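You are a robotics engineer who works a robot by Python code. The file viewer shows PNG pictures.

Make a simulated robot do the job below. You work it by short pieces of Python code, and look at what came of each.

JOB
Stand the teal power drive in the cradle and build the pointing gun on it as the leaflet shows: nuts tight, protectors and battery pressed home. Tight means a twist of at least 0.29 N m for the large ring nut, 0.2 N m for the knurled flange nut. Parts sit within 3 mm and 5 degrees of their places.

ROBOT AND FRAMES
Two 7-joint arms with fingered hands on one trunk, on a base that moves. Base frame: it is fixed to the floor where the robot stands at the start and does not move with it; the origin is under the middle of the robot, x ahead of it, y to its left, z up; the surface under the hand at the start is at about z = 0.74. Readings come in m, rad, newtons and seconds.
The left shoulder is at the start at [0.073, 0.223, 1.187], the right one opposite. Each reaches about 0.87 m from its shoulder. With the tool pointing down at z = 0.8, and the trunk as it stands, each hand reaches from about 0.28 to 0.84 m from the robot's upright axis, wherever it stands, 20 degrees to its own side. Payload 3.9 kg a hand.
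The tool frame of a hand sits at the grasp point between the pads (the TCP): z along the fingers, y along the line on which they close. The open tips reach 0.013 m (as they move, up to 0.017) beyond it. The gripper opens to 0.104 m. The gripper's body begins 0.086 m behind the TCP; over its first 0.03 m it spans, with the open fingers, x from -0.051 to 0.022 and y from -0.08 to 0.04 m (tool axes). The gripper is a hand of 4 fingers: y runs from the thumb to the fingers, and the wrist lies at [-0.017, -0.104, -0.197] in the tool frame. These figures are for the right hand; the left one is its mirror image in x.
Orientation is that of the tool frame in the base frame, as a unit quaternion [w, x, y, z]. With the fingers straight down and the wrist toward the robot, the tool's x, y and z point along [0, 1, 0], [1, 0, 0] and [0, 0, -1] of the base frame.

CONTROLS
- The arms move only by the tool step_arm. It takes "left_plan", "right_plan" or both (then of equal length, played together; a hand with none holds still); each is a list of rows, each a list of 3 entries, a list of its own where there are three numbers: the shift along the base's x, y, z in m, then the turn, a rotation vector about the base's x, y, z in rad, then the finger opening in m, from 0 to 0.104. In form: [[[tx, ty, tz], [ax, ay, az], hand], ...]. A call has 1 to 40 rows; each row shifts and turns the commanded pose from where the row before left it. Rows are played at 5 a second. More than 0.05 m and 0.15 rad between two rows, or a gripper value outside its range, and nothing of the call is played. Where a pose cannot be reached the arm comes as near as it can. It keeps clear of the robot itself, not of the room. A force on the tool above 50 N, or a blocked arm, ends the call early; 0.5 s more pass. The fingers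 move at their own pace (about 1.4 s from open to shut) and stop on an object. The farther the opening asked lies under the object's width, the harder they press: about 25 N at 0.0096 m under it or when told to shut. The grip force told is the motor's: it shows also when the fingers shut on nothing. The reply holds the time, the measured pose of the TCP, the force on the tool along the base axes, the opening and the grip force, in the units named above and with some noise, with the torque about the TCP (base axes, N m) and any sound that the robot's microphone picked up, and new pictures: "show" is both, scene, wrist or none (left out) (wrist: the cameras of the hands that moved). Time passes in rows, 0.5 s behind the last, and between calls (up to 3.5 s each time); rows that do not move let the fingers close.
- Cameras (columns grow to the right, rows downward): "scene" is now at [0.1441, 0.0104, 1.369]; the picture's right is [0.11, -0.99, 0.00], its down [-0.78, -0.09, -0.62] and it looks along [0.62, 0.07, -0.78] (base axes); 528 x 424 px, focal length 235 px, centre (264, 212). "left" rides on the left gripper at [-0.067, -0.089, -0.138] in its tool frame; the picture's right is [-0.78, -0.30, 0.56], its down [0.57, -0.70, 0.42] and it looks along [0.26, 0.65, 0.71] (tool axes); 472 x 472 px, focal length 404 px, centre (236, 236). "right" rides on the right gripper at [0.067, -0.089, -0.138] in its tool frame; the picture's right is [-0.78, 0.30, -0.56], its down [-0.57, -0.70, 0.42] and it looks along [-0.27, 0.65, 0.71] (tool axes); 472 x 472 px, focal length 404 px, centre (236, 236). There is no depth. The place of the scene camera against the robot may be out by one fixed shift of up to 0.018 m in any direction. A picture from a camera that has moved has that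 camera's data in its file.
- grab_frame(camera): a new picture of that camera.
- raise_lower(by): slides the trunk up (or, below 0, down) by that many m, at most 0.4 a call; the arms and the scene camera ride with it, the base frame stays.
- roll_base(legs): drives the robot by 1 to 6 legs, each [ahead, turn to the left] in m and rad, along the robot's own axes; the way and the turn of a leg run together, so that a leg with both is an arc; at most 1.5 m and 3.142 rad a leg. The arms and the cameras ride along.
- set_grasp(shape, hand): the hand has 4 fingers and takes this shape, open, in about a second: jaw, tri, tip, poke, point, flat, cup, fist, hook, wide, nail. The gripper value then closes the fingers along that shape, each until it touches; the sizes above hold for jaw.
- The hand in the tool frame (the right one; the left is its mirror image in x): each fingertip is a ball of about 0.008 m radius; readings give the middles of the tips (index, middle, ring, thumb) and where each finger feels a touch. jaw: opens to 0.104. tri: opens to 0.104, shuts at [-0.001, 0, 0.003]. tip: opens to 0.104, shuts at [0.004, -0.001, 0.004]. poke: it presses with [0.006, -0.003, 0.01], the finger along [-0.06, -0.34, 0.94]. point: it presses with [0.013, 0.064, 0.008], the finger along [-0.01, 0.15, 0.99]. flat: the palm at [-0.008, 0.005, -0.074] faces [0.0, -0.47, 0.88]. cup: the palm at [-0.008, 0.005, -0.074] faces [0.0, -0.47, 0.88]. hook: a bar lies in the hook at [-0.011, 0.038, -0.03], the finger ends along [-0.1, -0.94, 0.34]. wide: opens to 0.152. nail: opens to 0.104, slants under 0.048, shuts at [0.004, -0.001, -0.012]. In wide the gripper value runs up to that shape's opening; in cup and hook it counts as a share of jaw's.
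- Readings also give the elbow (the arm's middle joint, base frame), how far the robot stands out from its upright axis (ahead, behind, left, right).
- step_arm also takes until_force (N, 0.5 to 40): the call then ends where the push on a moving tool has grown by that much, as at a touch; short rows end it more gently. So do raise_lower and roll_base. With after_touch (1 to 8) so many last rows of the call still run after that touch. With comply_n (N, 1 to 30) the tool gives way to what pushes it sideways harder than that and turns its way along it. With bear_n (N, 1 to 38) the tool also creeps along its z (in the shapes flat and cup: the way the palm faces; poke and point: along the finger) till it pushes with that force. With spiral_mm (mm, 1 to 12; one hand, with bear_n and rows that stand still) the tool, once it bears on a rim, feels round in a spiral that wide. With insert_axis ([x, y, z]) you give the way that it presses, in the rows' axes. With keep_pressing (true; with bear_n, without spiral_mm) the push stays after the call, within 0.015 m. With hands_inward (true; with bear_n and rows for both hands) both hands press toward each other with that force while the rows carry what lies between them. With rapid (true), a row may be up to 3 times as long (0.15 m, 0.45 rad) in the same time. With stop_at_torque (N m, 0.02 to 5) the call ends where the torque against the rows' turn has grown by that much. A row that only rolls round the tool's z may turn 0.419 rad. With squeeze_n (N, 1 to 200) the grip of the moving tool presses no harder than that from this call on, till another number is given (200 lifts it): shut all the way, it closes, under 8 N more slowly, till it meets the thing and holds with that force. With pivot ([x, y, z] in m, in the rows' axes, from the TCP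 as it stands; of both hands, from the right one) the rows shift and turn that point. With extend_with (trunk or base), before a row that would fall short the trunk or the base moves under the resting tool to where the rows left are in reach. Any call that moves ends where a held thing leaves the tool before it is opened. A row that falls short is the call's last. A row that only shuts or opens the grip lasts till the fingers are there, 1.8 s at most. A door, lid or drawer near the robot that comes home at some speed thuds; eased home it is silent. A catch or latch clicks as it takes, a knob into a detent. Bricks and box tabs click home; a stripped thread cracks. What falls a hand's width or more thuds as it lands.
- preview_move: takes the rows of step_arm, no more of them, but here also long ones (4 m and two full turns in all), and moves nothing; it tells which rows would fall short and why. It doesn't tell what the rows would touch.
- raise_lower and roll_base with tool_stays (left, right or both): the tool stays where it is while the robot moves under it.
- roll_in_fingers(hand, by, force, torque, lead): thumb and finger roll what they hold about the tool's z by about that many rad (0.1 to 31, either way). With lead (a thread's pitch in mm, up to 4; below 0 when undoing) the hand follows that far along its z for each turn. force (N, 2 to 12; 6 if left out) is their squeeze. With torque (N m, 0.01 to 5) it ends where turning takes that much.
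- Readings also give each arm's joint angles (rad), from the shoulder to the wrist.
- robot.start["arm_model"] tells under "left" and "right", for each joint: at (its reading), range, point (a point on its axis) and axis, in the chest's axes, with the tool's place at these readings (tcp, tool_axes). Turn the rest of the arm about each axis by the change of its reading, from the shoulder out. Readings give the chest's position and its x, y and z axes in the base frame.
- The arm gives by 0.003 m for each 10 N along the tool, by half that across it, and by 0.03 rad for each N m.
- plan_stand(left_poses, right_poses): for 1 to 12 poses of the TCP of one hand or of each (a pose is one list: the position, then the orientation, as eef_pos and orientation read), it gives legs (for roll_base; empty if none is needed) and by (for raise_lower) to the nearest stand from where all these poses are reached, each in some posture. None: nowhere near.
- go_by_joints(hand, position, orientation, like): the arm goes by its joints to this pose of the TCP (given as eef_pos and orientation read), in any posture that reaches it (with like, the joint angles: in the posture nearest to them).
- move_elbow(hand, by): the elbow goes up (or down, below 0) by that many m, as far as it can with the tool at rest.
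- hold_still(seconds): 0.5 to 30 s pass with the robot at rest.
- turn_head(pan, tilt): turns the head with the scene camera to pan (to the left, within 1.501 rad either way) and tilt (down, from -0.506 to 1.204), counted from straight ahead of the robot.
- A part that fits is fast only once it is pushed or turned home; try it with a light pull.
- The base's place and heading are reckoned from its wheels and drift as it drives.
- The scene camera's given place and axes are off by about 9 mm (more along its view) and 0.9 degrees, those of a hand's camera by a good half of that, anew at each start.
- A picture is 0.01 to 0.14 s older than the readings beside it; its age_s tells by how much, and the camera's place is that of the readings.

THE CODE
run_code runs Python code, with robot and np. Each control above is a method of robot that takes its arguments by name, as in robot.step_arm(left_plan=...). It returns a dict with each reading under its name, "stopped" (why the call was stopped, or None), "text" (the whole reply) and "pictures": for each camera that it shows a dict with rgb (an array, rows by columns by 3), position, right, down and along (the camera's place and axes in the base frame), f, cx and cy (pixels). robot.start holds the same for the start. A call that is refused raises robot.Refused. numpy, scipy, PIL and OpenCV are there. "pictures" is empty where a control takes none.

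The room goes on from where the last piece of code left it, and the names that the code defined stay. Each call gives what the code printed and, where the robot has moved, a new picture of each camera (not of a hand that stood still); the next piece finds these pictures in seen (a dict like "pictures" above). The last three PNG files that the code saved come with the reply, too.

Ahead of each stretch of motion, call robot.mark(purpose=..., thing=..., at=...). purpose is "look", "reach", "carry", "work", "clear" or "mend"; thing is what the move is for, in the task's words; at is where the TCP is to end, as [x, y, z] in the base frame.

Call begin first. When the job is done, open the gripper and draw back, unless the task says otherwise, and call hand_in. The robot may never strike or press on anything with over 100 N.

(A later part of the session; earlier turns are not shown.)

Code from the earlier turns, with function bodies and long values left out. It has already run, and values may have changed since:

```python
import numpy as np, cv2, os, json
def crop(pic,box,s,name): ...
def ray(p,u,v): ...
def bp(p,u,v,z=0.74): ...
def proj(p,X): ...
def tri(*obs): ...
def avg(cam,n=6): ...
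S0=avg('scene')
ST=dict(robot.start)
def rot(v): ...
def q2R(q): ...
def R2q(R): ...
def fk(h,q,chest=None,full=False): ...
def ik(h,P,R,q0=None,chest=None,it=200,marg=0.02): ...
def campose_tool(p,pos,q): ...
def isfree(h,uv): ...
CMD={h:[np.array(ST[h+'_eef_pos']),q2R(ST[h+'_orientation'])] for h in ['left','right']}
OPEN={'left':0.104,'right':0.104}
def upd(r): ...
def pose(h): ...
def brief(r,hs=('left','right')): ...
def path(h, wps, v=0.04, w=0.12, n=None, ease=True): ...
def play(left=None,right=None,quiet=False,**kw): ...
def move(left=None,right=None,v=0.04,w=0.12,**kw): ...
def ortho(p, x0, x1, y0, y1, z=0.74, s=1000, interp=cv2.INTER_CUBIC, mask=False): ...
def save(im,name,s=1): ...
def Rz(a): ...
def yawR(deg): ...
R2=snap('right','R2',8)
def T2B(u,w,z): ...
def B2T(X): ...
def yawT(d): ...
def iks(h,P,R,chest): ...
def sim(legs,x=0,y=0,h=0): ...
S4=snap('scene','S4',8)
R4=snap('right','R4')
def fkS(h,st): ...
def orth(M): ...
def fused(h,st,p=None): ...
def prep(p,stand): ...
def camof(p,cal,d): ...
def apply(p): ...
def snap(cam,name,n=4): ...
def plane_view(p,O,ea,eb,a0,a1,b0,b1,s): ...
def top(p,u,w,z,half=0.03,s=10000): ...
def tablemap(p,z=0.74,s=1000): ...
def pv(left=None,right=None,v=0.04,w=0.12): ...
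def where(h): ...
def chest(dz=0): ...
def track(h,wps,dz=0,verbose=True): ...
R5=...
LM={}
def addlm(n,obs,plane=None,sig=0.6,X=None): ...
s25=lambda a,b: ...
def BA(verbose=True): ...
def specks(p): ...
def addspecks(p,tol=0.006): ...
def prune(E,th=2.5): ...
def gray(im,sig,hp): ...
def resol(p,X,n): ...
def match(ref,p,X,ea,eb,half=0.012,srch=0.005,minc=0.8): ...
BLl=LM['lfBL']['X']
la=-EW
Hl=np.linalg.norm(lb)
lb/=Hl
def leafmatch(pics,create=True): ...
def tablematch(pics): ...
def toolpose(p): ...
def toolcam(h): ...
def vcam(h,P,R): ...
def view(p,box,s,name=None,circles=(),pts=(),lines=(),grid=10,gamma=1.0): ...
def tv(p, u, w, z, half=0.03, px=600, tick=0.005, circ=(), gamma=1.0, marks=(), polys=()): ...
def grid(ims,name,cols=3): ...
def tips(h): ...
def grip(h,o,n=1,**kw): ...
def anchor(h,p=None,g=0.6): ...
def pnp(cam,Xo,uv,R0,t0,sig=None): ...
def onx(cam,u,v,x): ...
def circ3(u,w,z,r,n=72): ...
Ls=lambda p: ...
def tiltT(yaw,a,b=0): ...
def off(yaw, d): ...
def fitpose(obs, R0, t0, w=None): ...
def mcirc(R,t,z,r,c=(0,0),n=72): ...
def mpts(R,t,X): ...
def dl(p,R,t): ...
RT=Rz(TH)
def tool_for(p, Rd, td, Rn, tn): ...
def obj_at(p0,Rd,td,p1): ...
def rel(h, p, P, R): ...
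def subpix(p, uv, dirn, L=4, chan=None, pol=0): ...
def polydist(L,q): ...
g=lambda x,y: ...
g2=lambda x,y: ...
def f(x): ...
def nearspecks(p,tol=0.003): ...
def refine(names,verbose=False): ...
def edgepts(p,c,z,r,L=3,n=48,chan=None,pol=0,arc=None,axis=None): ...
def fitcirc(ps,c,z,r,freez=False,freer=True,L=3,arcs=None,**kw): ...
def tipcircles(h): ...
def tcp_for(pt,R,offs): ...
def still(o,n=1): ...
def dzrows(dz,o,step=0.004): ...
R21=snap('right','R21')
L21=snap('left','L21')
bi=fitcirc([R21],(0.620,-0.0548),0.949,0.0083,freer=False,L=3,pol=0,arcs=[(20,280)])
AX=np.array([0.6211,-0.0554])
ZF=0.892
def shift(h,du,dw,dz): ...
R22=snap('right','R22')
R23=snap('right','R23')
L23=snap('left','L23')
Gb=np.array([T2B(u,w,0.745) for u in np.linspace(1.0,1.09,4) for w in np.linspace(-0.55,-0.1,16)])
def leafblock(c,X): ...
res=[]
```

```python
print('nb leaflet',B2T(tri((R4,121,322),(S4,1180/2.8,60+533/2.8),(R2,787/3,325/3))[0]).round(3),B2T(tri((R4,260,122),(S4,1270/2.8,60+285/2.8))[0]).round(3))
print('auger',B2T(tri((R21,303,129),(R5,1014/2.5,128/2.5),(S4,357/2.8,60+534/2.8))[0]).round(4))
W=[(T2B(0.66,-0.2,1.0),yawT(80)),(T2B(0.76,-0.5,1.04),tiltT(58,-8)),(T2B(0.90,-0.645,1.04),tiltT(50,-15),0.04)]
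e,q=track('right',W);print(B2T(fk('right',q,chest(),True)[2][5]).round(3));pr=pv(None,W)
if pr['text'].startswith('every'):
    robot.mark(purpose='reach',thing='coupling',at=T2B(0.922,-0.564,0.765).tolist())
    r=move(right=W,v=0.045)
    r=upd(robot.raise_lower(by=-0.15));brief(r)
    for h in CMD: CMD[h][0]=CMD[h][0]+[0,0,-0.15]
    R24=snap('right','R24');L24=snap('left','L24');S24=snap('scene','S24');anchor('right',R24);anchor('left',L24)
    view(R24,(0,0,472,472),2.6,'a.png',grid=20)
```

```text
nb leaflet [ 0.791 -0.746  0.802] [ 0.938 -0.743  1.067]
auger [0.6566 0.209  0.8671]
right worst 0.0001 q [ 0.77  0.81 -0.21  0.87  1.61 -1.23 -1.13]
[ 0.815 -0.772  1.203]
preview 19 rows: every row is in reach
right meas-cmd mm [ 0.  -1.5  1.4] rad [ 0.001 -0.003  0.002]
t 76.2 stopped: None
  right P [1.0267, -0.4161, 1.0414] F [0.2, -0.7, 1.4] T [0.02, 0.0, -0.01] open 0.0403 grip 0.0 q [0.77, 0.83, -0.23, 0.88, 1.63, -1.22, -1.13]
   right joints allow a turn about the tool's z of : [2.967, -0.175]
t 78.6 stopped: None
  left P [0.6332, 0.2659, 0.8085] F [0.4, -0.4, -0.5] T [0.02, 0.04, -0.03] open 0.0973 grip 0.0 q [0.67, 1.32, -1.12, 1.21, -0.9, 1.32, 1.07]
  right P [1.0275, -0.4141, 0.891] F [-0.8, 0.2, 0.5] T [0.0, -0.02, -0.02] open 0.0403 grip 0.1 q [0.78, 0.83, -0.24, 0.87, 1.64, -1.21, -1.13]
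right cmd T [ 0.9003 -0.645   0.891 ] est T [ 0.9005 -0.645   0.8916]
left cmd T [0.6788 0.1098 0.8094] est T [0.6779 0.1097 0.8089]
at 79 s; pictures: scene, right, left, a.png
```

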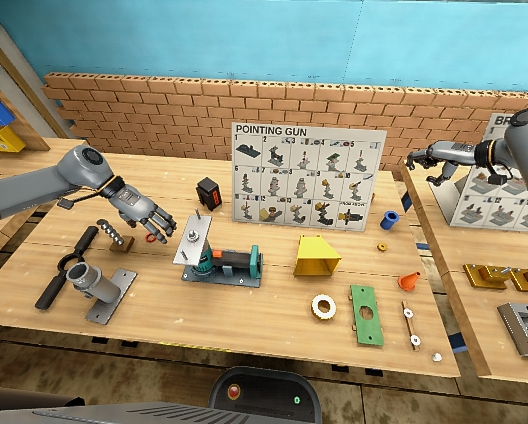

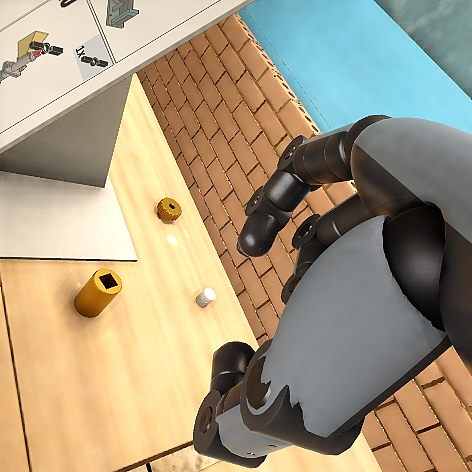

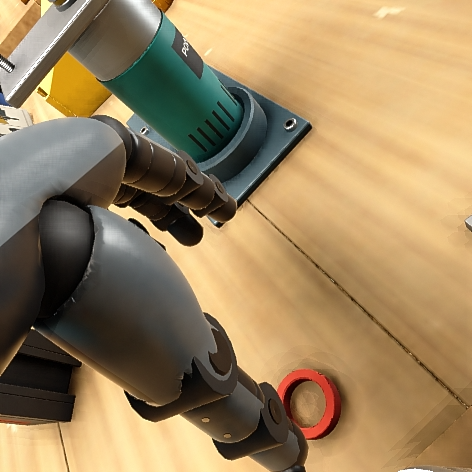

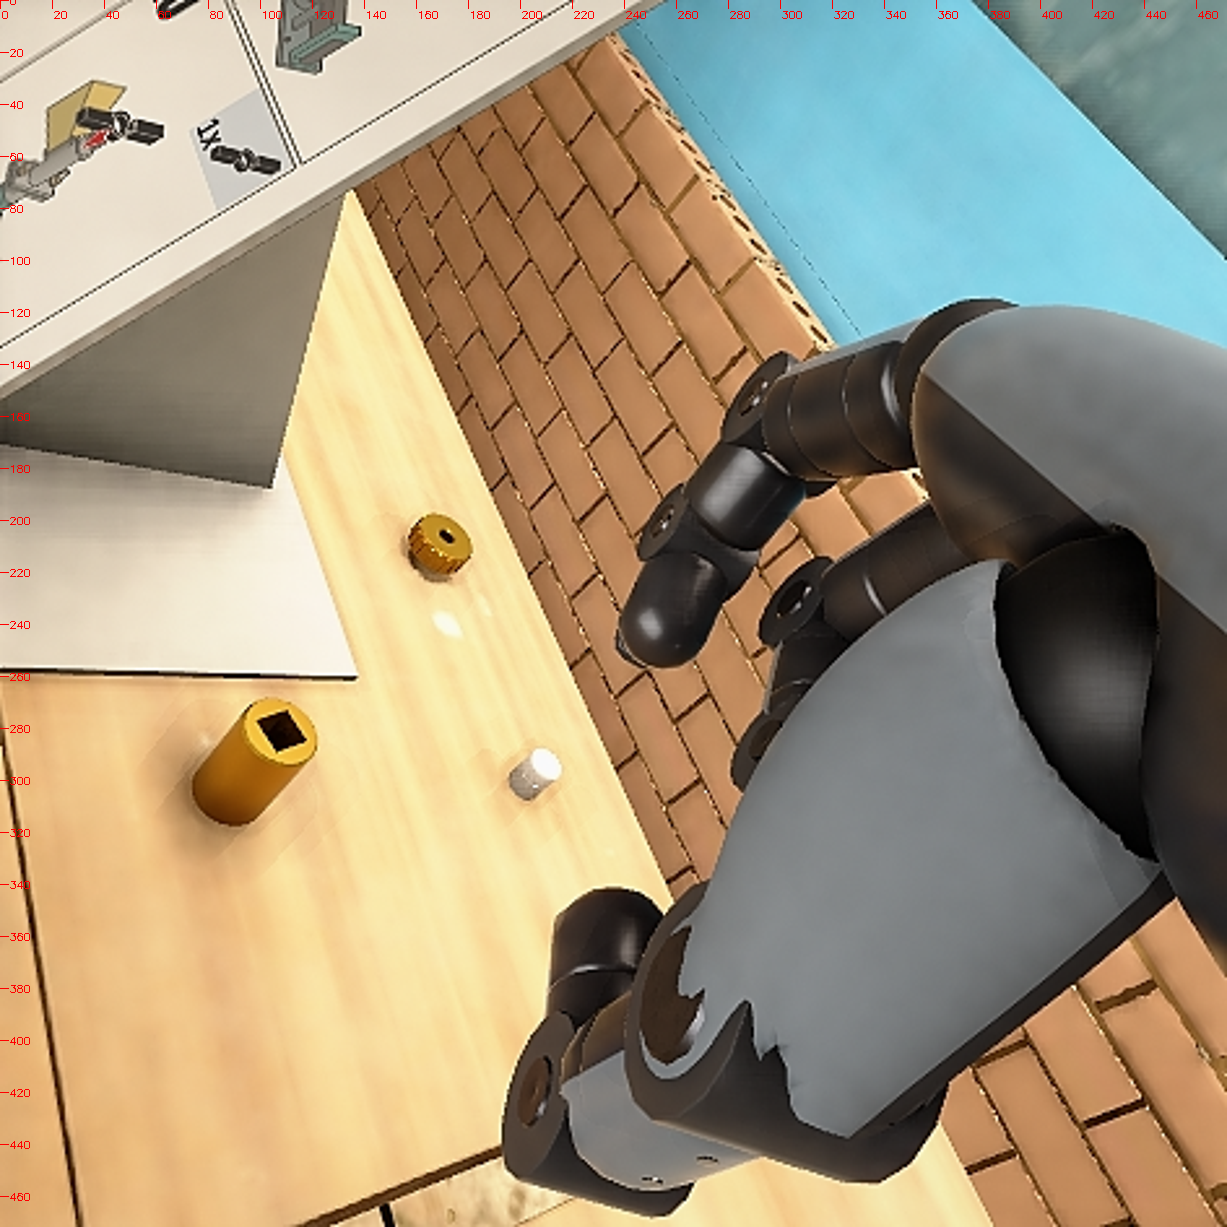

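```python
addlm('coupT',dict(R24=(281/2.6,731/2.6)));addlm('footC',dict(R24=(357/2.6,678/2.6),R4=(56/5,777/5)));addlm('cap2T',dict(R24=(546/2.6,765/2.6),R4=(298/5,712/5)))
refine(['R24','L24','R23'])
for n in('coupT','footC','cap2T'): print(n,B2T(LM[n]['X']).round(4),(LM[n]['sd']*1000).round(1))
print('nut1 top',B2T(tri((R2,414/3,316/3),(S4,1021/2.8,60+582/2.8),(S0,290+662/7,120+394/7))[0]).round(4))
print('nut2',B2T(bp(R24,446/2.6,537/2.6,0.754)).round(4),'prop',B2T(bp(R24,272/2.6,487/2.6,0.743)).round(3))
ct=B2T(LM['coupT']['X'])
c=fitcirc([R24],ct[:2],ct[2],0.0105,L=2)
grid([tv(R24,*ct,0.02,600,circ=[(c[0],c[1],c[3])]),tv(R24,ct[0],ct[1],0.7412,0.02,600,circ=[(c[0],c[1],c[3])]),tv(R24,1.04,-0.45,0.754,0.03,600),tv(R24,1.04,-0.45,0.7412,0.03,600),tv(R24,*B2T(LM['cap2T']['X']),0.02,600),tv(R24,*B2T(LM['cap2T']['X'])[:2],0.7412,0.02,600)],'a.png')
```

```text
matches 14 1 pruned 0 {'R24': (4, [-0.1, 0.1, -0.0, -0.2, -0.1, -0.1]), 'L24': (0, [0.0, 0.0, 0.0, 0.0, 0.0, 0.0]), 'R23': (14, [-0.1, -0.0, -0.0, 0.2, -0.2, -0.3])}
coupT [ 0.9215 -0.5587  0.7751] [1.  0.9 1.6]
footC [ 0.977  -0.5181  0.7427] [1.8 1.9 2.8]
cap2T [ 1.0327 -0.5626  0.7564] [2.7 2.  3.2]
nut1 top [ 0.7334 -0.5639  0.7505]
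nut2 [ 1.0323 -0.4559  0.754 ] prop [ 0.968 -0.433  0.743]
circle u,w,z,r [ 0.9218 -0.5585  0.7751  0.0105] n 48 med 0.19
at 79 s; pictures: a.png
```

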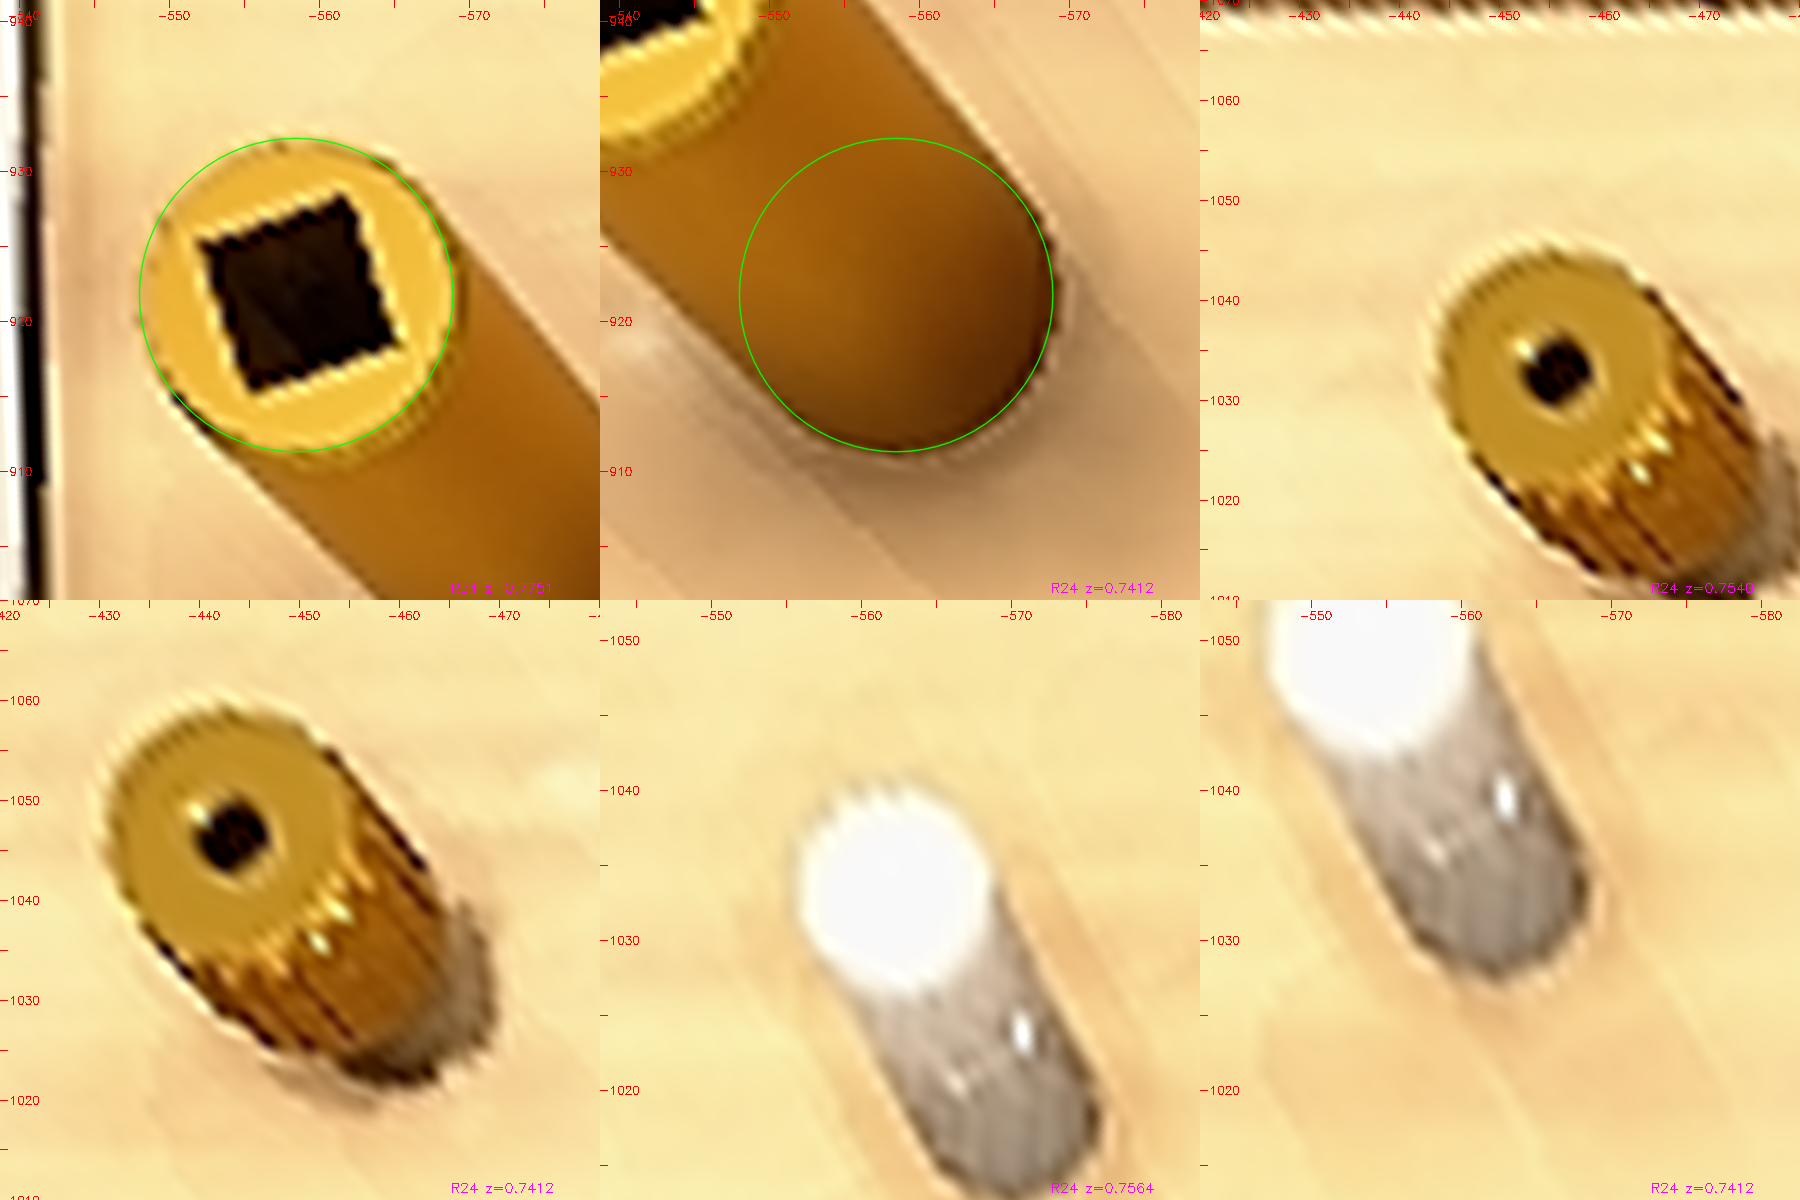

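```python
def handspheres(h,shape='jaw',o=0.04):
    y=o/2+0.008;S=[]
    fing=[(0.011,True),(-0.011,shape in('jaw','tri')),(-0.035,shape=='jaw')]
    zt=-0.012 if shape=='nail' and o<0.048 else 0.004
    for x,on in fing:
        S+=[(x,0.026,-0.085,0.014)]
        if on: S+=[(x,y,zt,0.008),(x,min(y+0.014,0.06),zt-0.013,0.009),(x,0.047 if zt>0 else 0.054,-0.038+(zt-0.004)*0.5,0.011),(x,0.038,-0.062,0.012)]
        else: S+=[(x,-0.003,-0.05,0.008),(x,0.005,-0.035,0.009),(x,0.028,-0.04,0.011),(x,0.028,-0.062,0.012)]
    S+=[(0,-y,zt,0.008),(0,-min(y+0.014,0.056),zt-0.017,0.011),(0,-0.052,-0.047+(zt-0.004)*0.3,0.016),(0,-0.055,-0.07,0.018),(0,-0.058,-0.095,0.022)]
    for x in(-0.034,0.005):
        for yy,z in((0.02,-0.10),(-0.005,-0.11),(-0.03,-0.125),(-0.06,-0.12)): S+=[(x,yy,z,0.018)]
    S+=[(-0.017,-0.07,-0.15,0.035),(-0.017,-0.104,-0.197,0.042),(0.067,-0.095,-0.145,0.026),(0.035,-0.09,-0.16,0.02)]
    S=np.array(S)
    if h=='left':S[:,0]*=-1
    return S
def body(h,P,R,q=None,ch=None,shape='jaw',o=0.04):
    S=handspheres(h,shape,o);C=S[:,:3]@R.T+P;r=S[:,3]
    if q is not None:
        pts=fk(h,q,ch,True)[2];ex=[pts[5]+(pts[3]-pts[5])*t for t in np.linspace(0,1,8)]+[pts[3]+(pts[1]-pts[3])*t for t in(0.3,0.6)]
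        C=np.r_[C,ex];r=np.r_[r,[0.045]*5+[0.055]*5]
    return C@RT,r     # table frame
def d_rect(C,O,a,b,la_,lb_):
    Y=C-O;s=np.clip(Y@a,0,la_);t=np.clip(Y@b,0,lb_);return np.linalg.norm(Y-s[:,None]*a-t[:,None]*b,axis=1)
def d_cyl(C,u,w,r,z0,z1): return np.hypot(np.clip(np.hypot(C[:,0]-u,C[:,1]-w)-r,0,None),np.clip(np.maximum(C[:,2]-z1,z0-C[:,2]),0,None))
def d_box(C,lo,hi): return np.linalg.norm(np.clip(np.maximum(np.array(lo)-C,C-np.array(hi)),0,None),axis=1)
lbT=B2T(lb);OB={'leaf':lambda C:d_rect(C,np.array([0.782,-0.1,0.743]),np.array([0,-1.,0]),lbT,0.42,Hl)-0.002,
'prop':lambda C:np.maximum(d_box(C,(0.79,-0.436,0.74),(0.968,-0.18,0.92)),-((C-[0.782,0,0.743])@np.cross([0,1.,0],lbT))),
'leaf2':lambda C:d_rect(C,np.array([0.791,-0.745,0.802]),np.array([0,-1.,0]),lbT,0.42,Hl)-0.002,
'table2':lambda C:d_box(C,(0.42,-2,0.74),(1.12,-0.70,0.802)),
'sleeve':lambda C:d_cyl(C,0.8185,-0.5945,0.022,0.74,0.792),'nozzle':lambda C:d_cyl(C,0.625,-0.605,0.02,0.74,0.805),
'hopper':lambda C:d_box(C,(0.615,-0.412,0.74),(0.74,-0.30,0.847)),'ringnut':lambda C:d_cyl(C,0.538,-0.378,0.031,0.74,0.767),
'auger':lambda C:d_cyl(C,0.6566,0.209,0.012,0.74,0.868),'barrel':lambda C:d_cyl(C,0.513,0.1665,0.03,0.74,0.89),'batt':lambda C:d_cyl(C,0.86,-0.01,0.04,0.74,0.832),
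'drive':lambda C:np.minimum(np.minimum(d_box(C,(0.553,-0.084,0.884),(0.689,-0.027,0.892)),d_cyl(C,*AX,0.029,0.74,0.89)),d_box(C,(0.592,-0.216,0.74),(0.65,-0.08,0.832))),
'studs':lambda C:np.minimum(d_cyl(C,0.565,-0.0556,0.003,0.89,0.932),d_cyl(C,0.6773,-0.0552,0.003,0.89,0.932))}
def clear(h,P,R,q=None,ch=None,shape='jaw',o=0.04,th=0.03):
    C,r=body(h,P,R,q,ch,shape,o);out={}
    for k,f in OB.items():
        d=f(C)-r;i=d.argmin()
        if d[i]<th: out[k]=(round(float(d[i]),3),np.round(C[i],3).tolist())
    return out
def check(h,wps,shape='jaw',dz=0,ch=None,th=0.025,q0=None,v=0.02,w=0.08):
    P,R=CMD[h];q=np.array(ST[h+'_joint angles']) if q0 is None else q0;worst=0;mn={};ch=ch or chest(dz)
    for d,rv,o in path(h,wps,v=v,w=w):
        P=P+d;R=rot(rv)@R;q,a,b=ik(h,P,R,q,ch,it=30,marg=0.03);worst=max(worst,a+0.3*b)
        for k,x in clear(h,P,R,q,ch,shape,max(o,0.015),th).items():
            if k not in mn or x[0]<mn[k][0]: mn[k]=x
    print(h,'ik',round(worst,4),'q',q.round(2).tolist(),'clear',mn);return worst,mn
TRI={'right':np.array([-0.001,0.0,0.0035]),'left':np.array([0.001,0.0,0.0035])}
COUP=np.array([0.9218,-0.5585]);Rg=yawT(17.5)
W=[(T2B(0.912,-0.60,0.83),tiltT(25,-4),0.05),(tcp_for((*COUP,0.80),Rg,TRI['right']),Rg,0.042)]
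check('right',W+[(tcp_for((*COUP,0.763),Rg,TRI['right']),Rg,0.04)],'tri')
```

```text
right ik 0.0 q [0.7, 0.63, -0.61, 1.02, 0.94, -0.8, -0.06] clear {'leaf2': (0.01, [0.867, -0.732, 0.987]), 'leaf': (0.022, [0.891, -0.562, 0.921])}
at 79 s; pictures: none, as the robot has not moved
```

```python
print(clear('right',*CMD['right'],np.array(ST['right_joint angles']),chest(),'tri',0.1,0.06))
W=[(T2B(0.895,-0.605,0.85),tiltT(32,-10),0.05),(tcp_for((*COUP,0.80),Rg,TRI['right']),Rg,0.042)]
e,mn=check('right',W+[(tcp_for((*COUP,0.763),Rg,TRI['right']),Rg,0.04)],'tri',th=0.04)
if min(x[0] for x in mn.values())>0.015:
    robot.mark(purpose='reach',thing='coupling',at=tcp_for((*COUP,0.763),Rg,TRI['right']).tolist())
    r=upd(robot.set_grasp(shape='tri',hand='right'));OPEN['right']=0.104
    r=move(right=W,v=0.022,w=0.1);print(r['right_fingertips'])
    R25=snap('right','R25');anchor('right',R25)
    c=fitcirc([R25],COUP,0.7751,0.0105,L=2,freer=False,arcs=[(0,200)])
    grid([view(R25,(100,150,350,450),3,grid=20,gamma=0.7,circles=tipcircles('right')),tv(R25,*COUP,0.7751,0.02,800,circ=[(c[0],c[1],c[3])])],'a.png',2)
```

```text
{'leaf2': (0.009, [0.869, -0.735, 0.991])}
right ik 0.0003 q [0.7, 0.63, -0.6, 1.02, 0.93, -0.8, -0.06] clear {'leaf2': (0.014, [0.863, -0.728, 0.987]), 'leaf': (0.022, [0.891, -0.562, 0.921]), 'sleeve': (0.026, [0.872, -0.573, 0.813])}
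at 79 s; pictures: none, as the robot has not moved
```

```python
robot.mark(purpose='reach',thing='coupling',at=tcp_for((*COUP,0.763),Rg,TRI['right']).tolist())
r=upd(robot.set_grasp(shape='tri',hand='right'));OPEN['right']=0.104
r=move(right=W,v=0.022,w=0.1);print(r['right_fingertips'])
R25=snap('right','R25');anchor('right',R25)
c=fitcirc([R25],COUP,0.7751,0.0105,L=2,freer=False,arcs=[(0,200)])
grid([view(R25,(100,150,350,450),3,grid=20,gamma=0.7,circles=tipcircles('right')),tv(R25,*COUP,0.7751,0.02,800,circ=[(c[0],c[1],c[3])])],'a.png',2)
```

```text
right meas-cmd mm [ 0.  -0.4 -0.5] rad [0.002 0.003 0.003]
t 81.6 stopped: None
  right P [1.027, -0.325, 0.803] F [-0.3, -0.8, -0.6] T [-0.01, 0.01, -0.02] open 0.0411 grip 0.1 q [0.68, 0.68, -0.55, 1.14, 0.92, -0.89, -0.02]
   right joints allow a turn about the tool's z of : [1.745, -0.524]
[[0.0083, 0.0284, 0.0052], [-0.0103, 0.0294, 0.004], [-0.0296, -0.0081, -0.0544], [-0.0007, -0.0298, 0.0028]]
right cmd T [ 0.9208 -0.5581  0.8031] est T [ 0.9204 -0.5584  0.8028]
circle u,w,z,r [ 0.9207 -0.5589  0.7751  0.0105] n 27 med 0.19
at 82 s; pictures: scene, right, a.png
```

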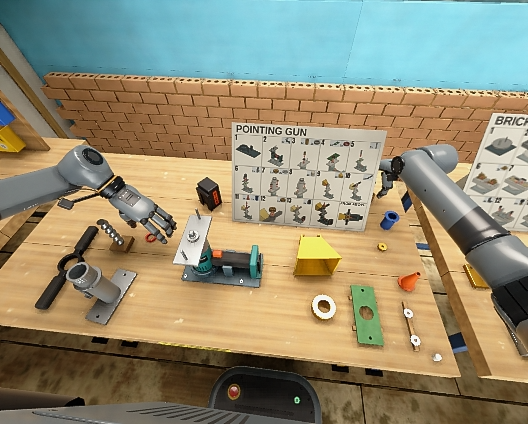

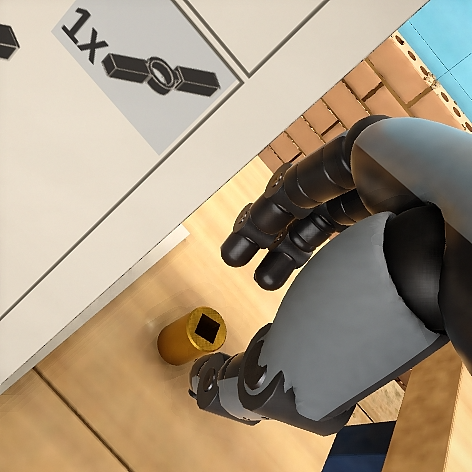

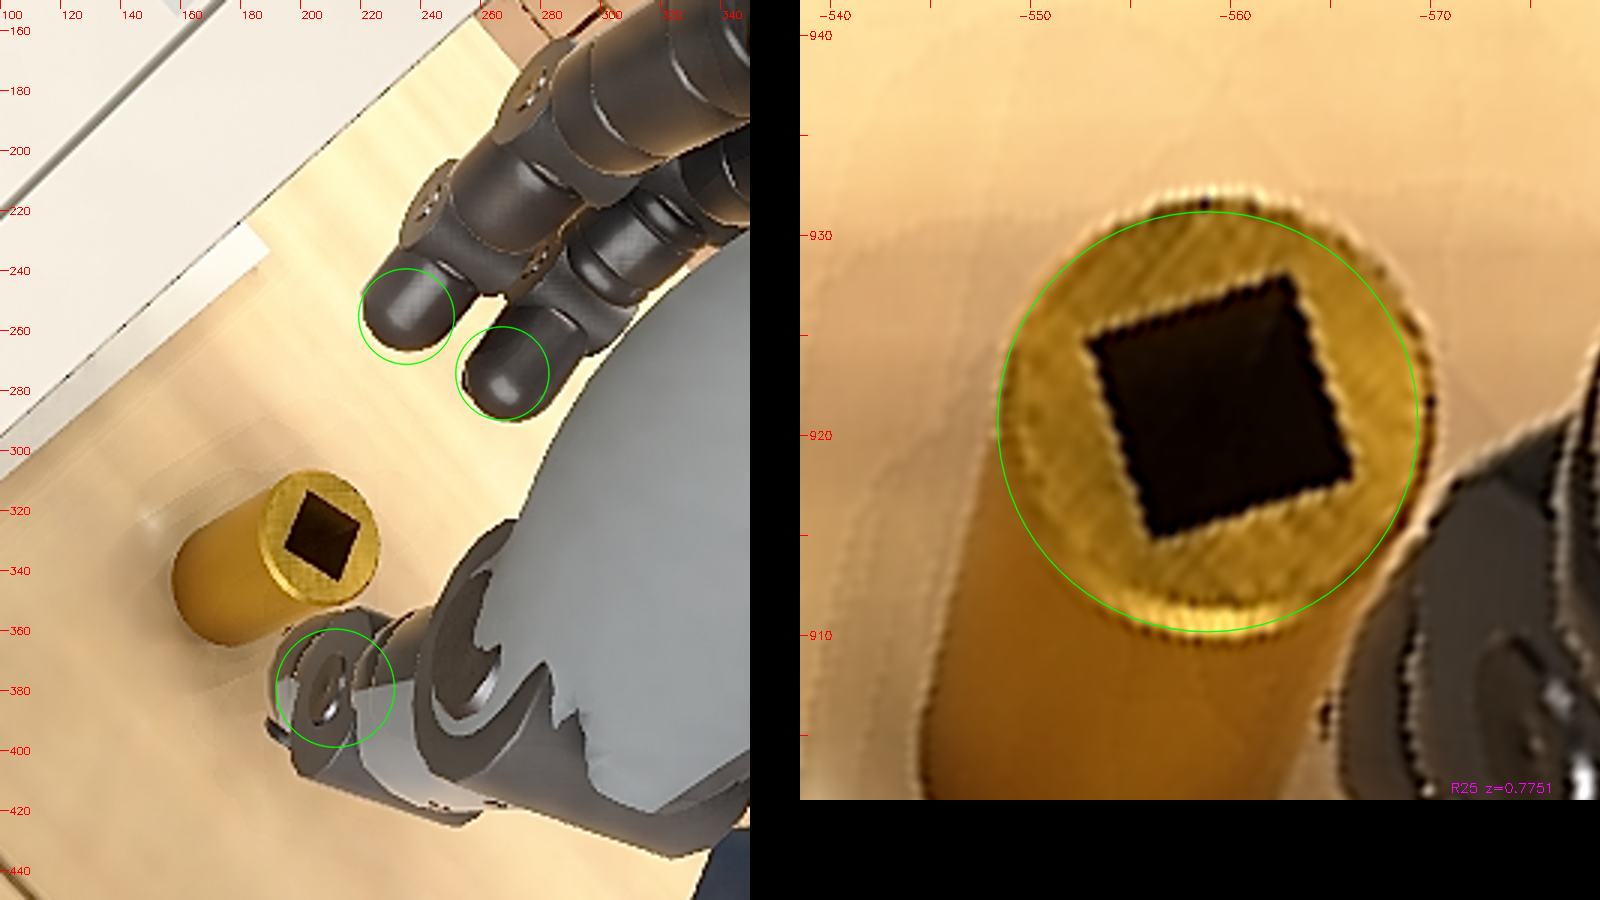

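```python
COUP=np.array([0.9213,-0.5594]);Rg=yawT(18)
r=move(right=[(tcp_for((*COUP,0.764),Rg,TRI['right']+[0,0.0008,0]),Rg,0.036)],v=0.015)
r=grip('right',0.0,2,squeeze_n=12);print(r['right_fingertips'])
R26=snap('right','R26');anchor('right',R26)
robot.mark(purpose='carry',thing='coupling',at=T2B(*AX,0.926).tolist())
r=move(right=[(shift('right',-0.004,-0.005,0.03),None)],v=0.015)
R27=snap('right','R27')
grid([view(p,(150,200,330,400),4,grid=20,gamma=0.7) for p in(R26,R27)],'a.png',2)
```

```text
right meas-cmd mm [-0.4  2.2 -0.5] rad [ 0.001  0.002 -0.004]
t 82.9 stopped: None
  right P [1.0256, -0.3238, 0.767] F [0.1, -1.3, 0.2] T [-0.01, -0.01, 0.02] open 0.0369 grip 0.1 q [0.69, 0.63, -0.57, 1.04, 0.92, -0.81, -0.07]
   right joints allow a turn about the tool's z of : [1.571, -0.349]
right meas-cmd mm [-0.2  1.9 -0.2] rad [ 0.001  0.002 -0.005]
t 84.6 stopped: None
  right P [1.0258, -0.3241, 0.7673] F [0.2, 0.0, -0.4] T [0.0, -0.02, 0.05] open 0.0137 grip 9.4 q [0.69, 0.63, -0.57, 1.04, 0.92, -0.81, -0.07]
   left_mean force : [-0.07, -0.19, 0.16]
   right_mean force : [0.19, -0.08, 0.23]
   right_touch : [[0.0055, 0.0087, 0.0041], [-0.0078, 0.0097, 0.0031], None, [-0.0015, -0.0106, 0.0032]]
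   right joints allow a turn about the tool's z of : [1.571, -0.349]
[[0.0084, 0.0141, 0.0038], [-0.0116, 0.0144, 0.0043], [-0.03, -0.006, -0.058], [-0.0007, -0.0163, 0.003]]
right cmd T [ 0.9202 -0.5579  0.7675] est T [ 0.9202 -0.5574  0.7676]
right meas-cmd mm [ 0.8  0.4 -2.3] rad [ 0.001  0.    -0.002]
t 85.8 stopped: None
  right P [1.0239, -0.3306, 0.7952] F [0.8, -0.6, 0.0] T [-0.04, 0.02, 0.0] open 0.0129 grip 11.9 q [0.66, 0.68, -0.55, 1.14, 0.91, -0.88, -0.03]
   right_touch : [[0.0049, 0.0086, 0.0044], [-0.0075, 0.0092, 0.0041], None, [-0.0005, -0.0091, 0.0032]]
   right joints allow a turn about the tool's z of : [1.745, -0.524]
at 86 s; pictures: scene, right, a.png
```

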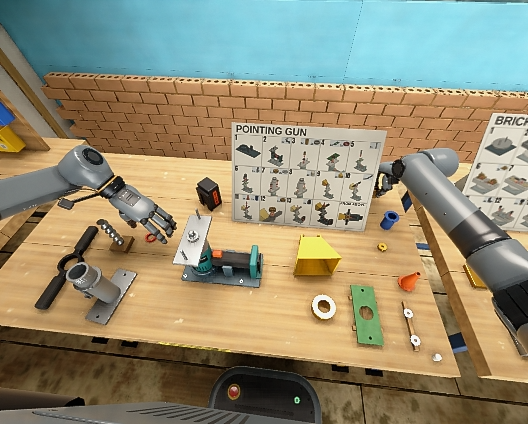

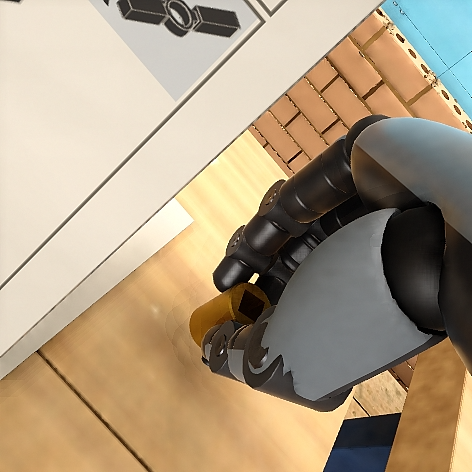

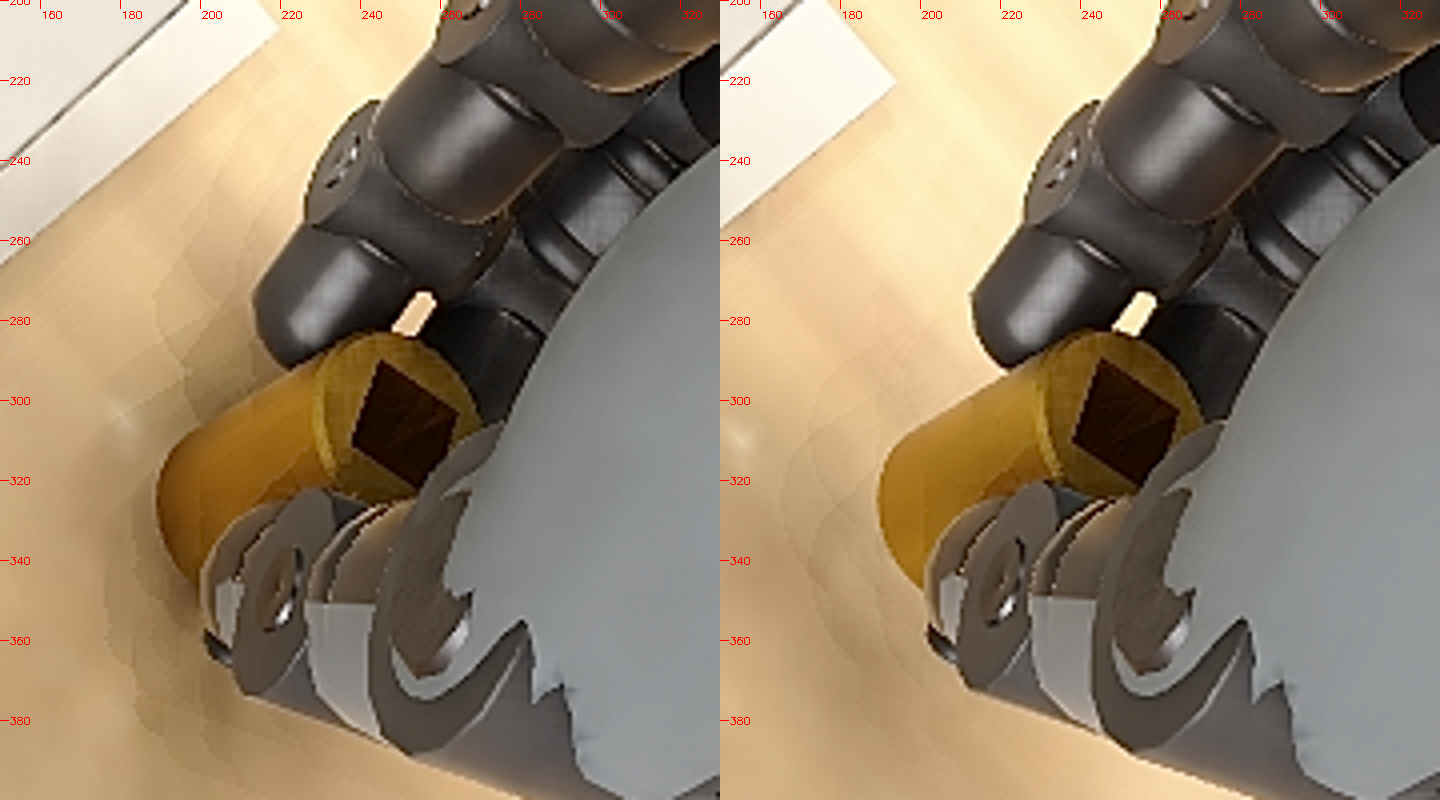

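```python
anchor('right',R27)
HC=np.array([-0.0012,0.0005,0.0265])
W=[(T2B(0.86,-0.585,0.87),yawT(18)),(T2B(0.75,-0.53,0.93),yawT(30)),(T2B(0.66,-0.28,0.97),yawT(65)),(tcp_for((*AX,0.929),yawT(90),HC),yawT(90))]
e,mn=check('right',W,'tri');pr=pv(None,W)
if pr['text'].startswith('every') and min(x[0] for x in mn.values())>0.012:
    r=move(right=W,v=0.04)
    R28=snap('right','R28');L28=snap('left','L28');anchor('right',R28)
    grid([view(R28,(130,230,310,400),5,grid=10,gamma=0.6),view(L28,(0,0,200,170),5,grid=20,gamma=0.7)],'a.png',2)
```

```text
right cmd T [ 0.9165 -0.5622  0.7962] est T [ 0.9166 -0.5618  0.7953]
right ik 0.0002 q [0.99, 0.26, -0.99, 1.85, 1.09, -1.28, -0.03] clear {'leaf': (0.019, [0.875, -0.55, 0.926])}
preview 20 rows: every row is in reach
right meas-cmd mm [-1.7 -0.2 -1. ] rad [-0.002  0.002  0.001]
t 90.3 stopped: None
  right P [0.6139, 0.0916, 0.9545] F [0.0, 0.1, -1.0] T [0.01, 0.0, 0.01] open 0.0132 grip 11.9 q [1.0, 0.27, -1.0, 1.86, 1.09, -1.27, -0.02]
   right_touch : [[0.005, 0.009, 0.0043], [-0.0083, 0.0085, 0.0039], None, [-0.0011, -0.0101, 0.0034]]
   right joints allow a turn about the tool's z of : [2.793, -1.745]
right cmd T [ 0.6183 -0.0556  0.9551] est T [ 0.6172 -0.0554  0.9548]
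at 90 s; pictures: scene, right, a.png
```

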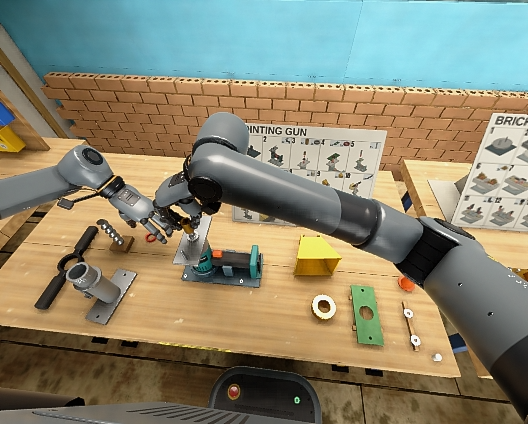

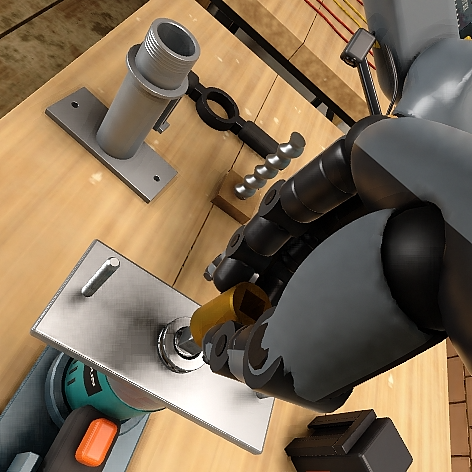

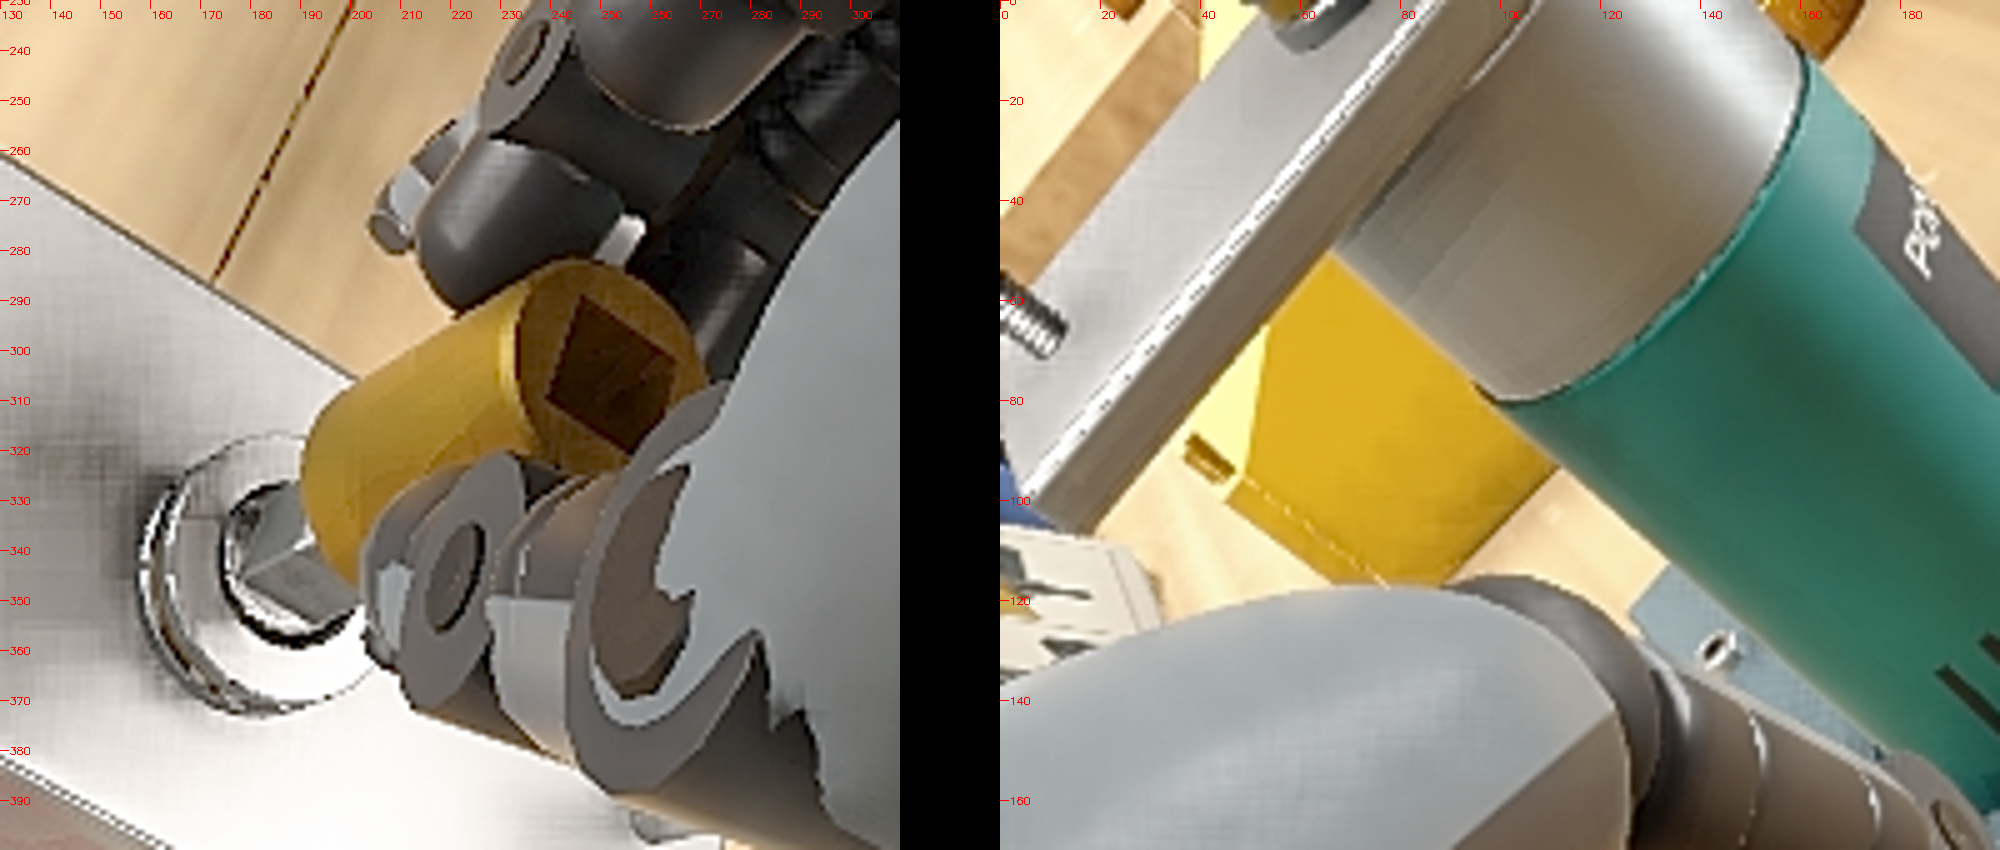

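```python
addlm('barH2',dict(R28=(157,178.3)),sig=1.0);refine(['R28'])
Pt,Rt=toolpose(R28);Pt=B2T(Pt);print(Pt)
zt_=Pt[2]+0.0075;zb_=zt_-0.034
sq=lambda c,a,ang=0:[(c[0]+a*np.sqrt(2)*np.cos(np.radians(ang+45+90*k)),c[1]+a*np.sqrt(2)*np.sin(np.radians(ang+45+90*k))) for k in range(4)]
grid([tv(R28,*AX,zt_,0.018,600,gamma=0.5,circ=[(*AX,0.0108)],polys=[sq(AX,0.0052)]),tv(R28,*AX,zb_,0.018,600,gamma=0.6,circ=[(*AX,0.0108)]),tv(R28,*AX,0.900,0.018,600,circ=[(*AX,0.007)],polys=[sq(AX,0.0048)]),tv(R23,*AX,0.900,0.018,600,circ=[(*AX,0.007)],polys=[sq(AX,0.0048)]),tv(R23,*AX,0.9175,0.018,600,polys=[sq(AX,0.0034)]),tv(R28,0.565,-0.0556,0.9313,0.018,600,circ=[(0.565,-0.0556,0.003)])],'a.png')
```

```text
matches 11 0 pruned 0 {'R28': (12, [-0.3, 0.4, -0.0, -0.6, -0.5, -0.4])}
[ 0.61724103 -0.05584694  0.95440821]
at 90 s; pictures: a.png
```

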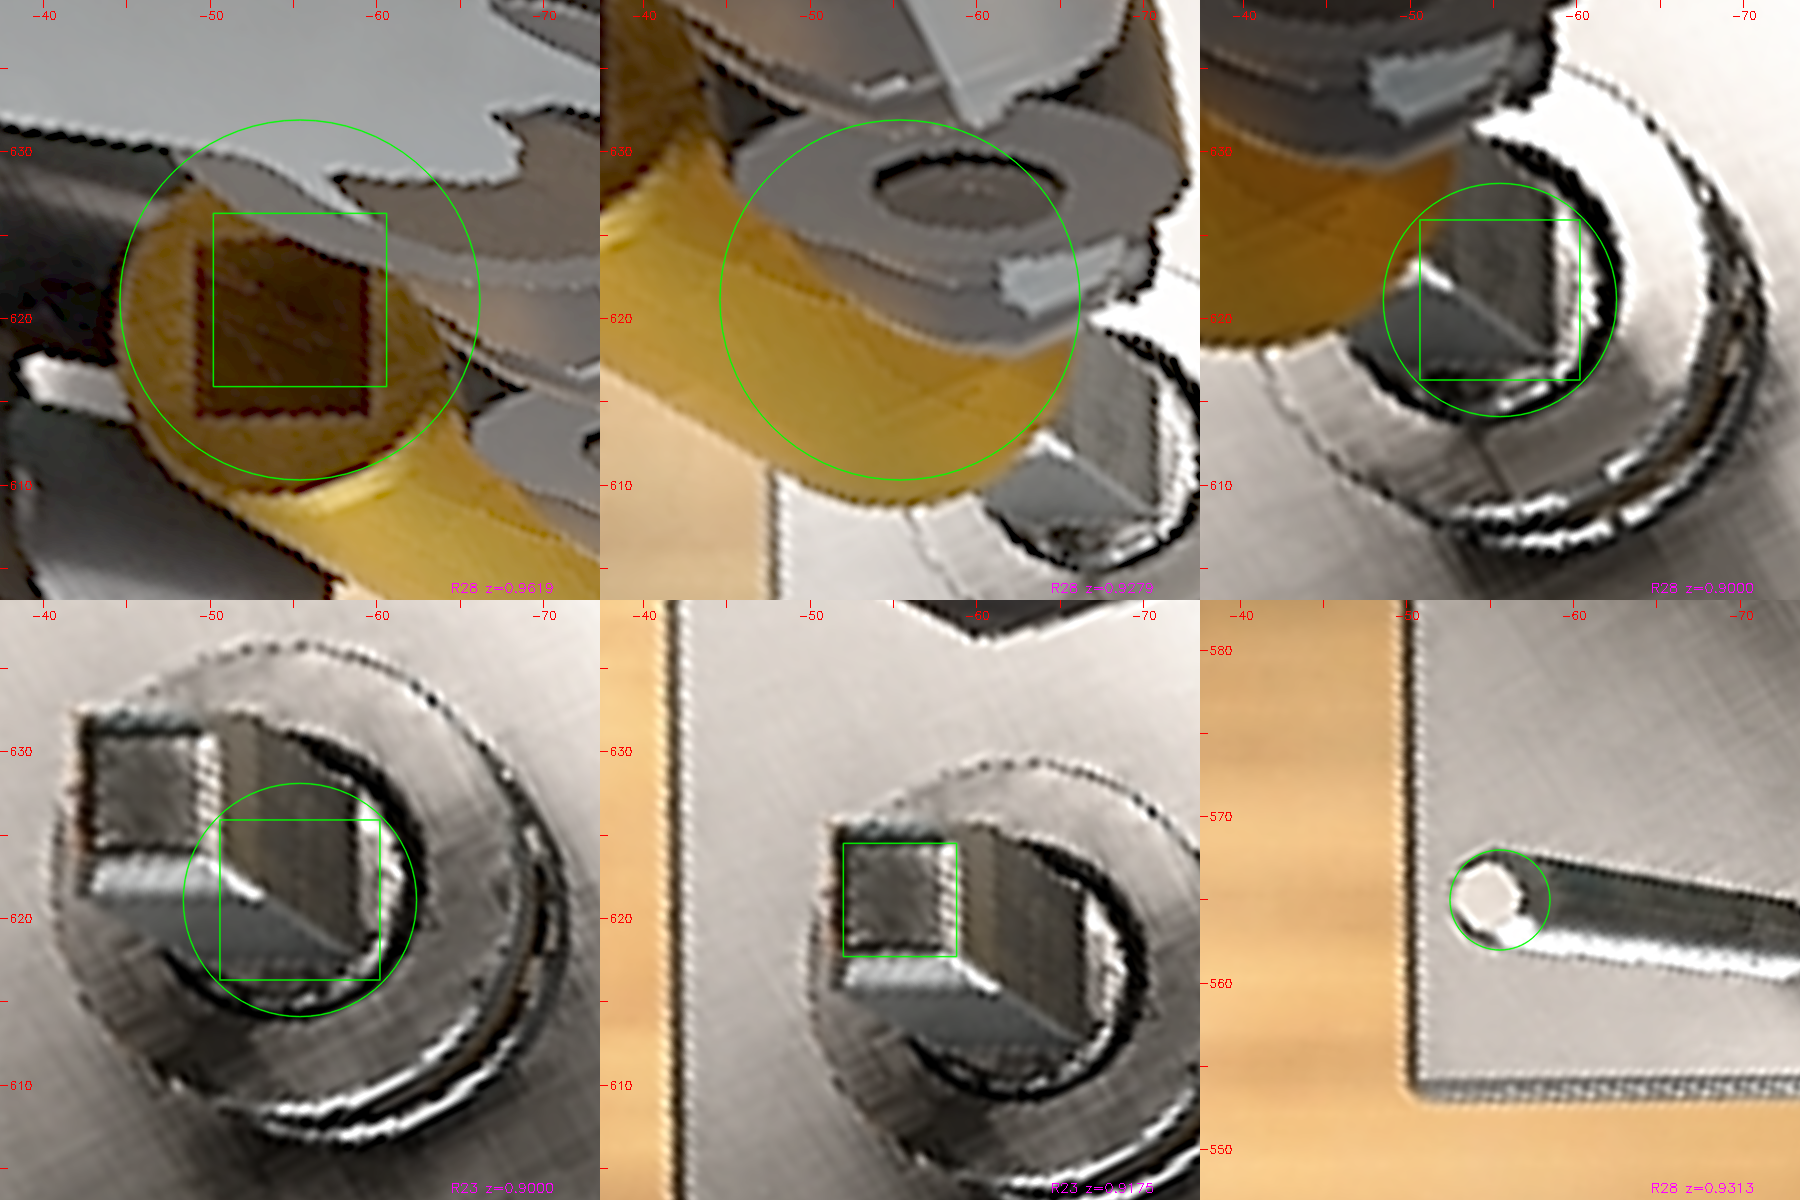

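```python
Rn=rot([0,0,np.radians(0.5)])@CMD['right'][1];d=B2T(toolpose(R28)[0]-CMD['right'][0]);print(d)
robot.mark(purpose='carry',thing='coupling',at=shift('right',0.0018,0,-0.027).tolist())
r=move(right=[(shift('right',0.0018,0.0,-0.006),Rn),(shift('right',0.0018,0.0,-0.034),Rn)],v=0.003,until_force=4)
R29=snap('right','R29');print('tool',B2T(toolpose(R29)[0]),'bottom z',B2T(toolpose(R29)[0])[2]-0.0265)
view(R29,(130,230,310,400),5,'a.png',grid=10,gamma=0.6,lines=[proj(R29,circ3(*AX,0.902,0.0108)),proj(R29,circ3(*AX,0.936,0.0105))])
```

```text
[-0.00106743 -0.0002618  -0.00064227]
right meas-cmd mm [ 2.5  0.2 22.1] rad [ 0.003 -0.005  0.001]
t 92.3 stopped: stopped in row 7 (right hand): the force on the tool changed by as much as was asked; the commanded pose now lies on the row's line, as far along as the tool got
  right P [0.6182, 0.0924, 0.9432] F [-0.3, 0.1, 0.6] T [0.01, 0.02, 0.03] open 0.0134 grip 11.7 q [0.99, 0.27, -1.02, 1.84, 1.08, -1.25, -0.05]
   right_touch : [[0.0046, 0.0095, 0.0045], [-0.0086, 0.0089, 0.004], None, [-0.0007, -0.01, 0.0025]]
   right joints allow a turn about the tool's z of : [1.745, -1.745]
   stopped in row 7 (right hand) : the force on the tool changed by as much as was asked; the commanded pose now lies on the row's line, as far along as the tool got
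tool [ 0.62195178 -0.05582667  0.94281145] bottom z 0.9163114471572175
at 92 s; pictures: scene, right, a.png
```

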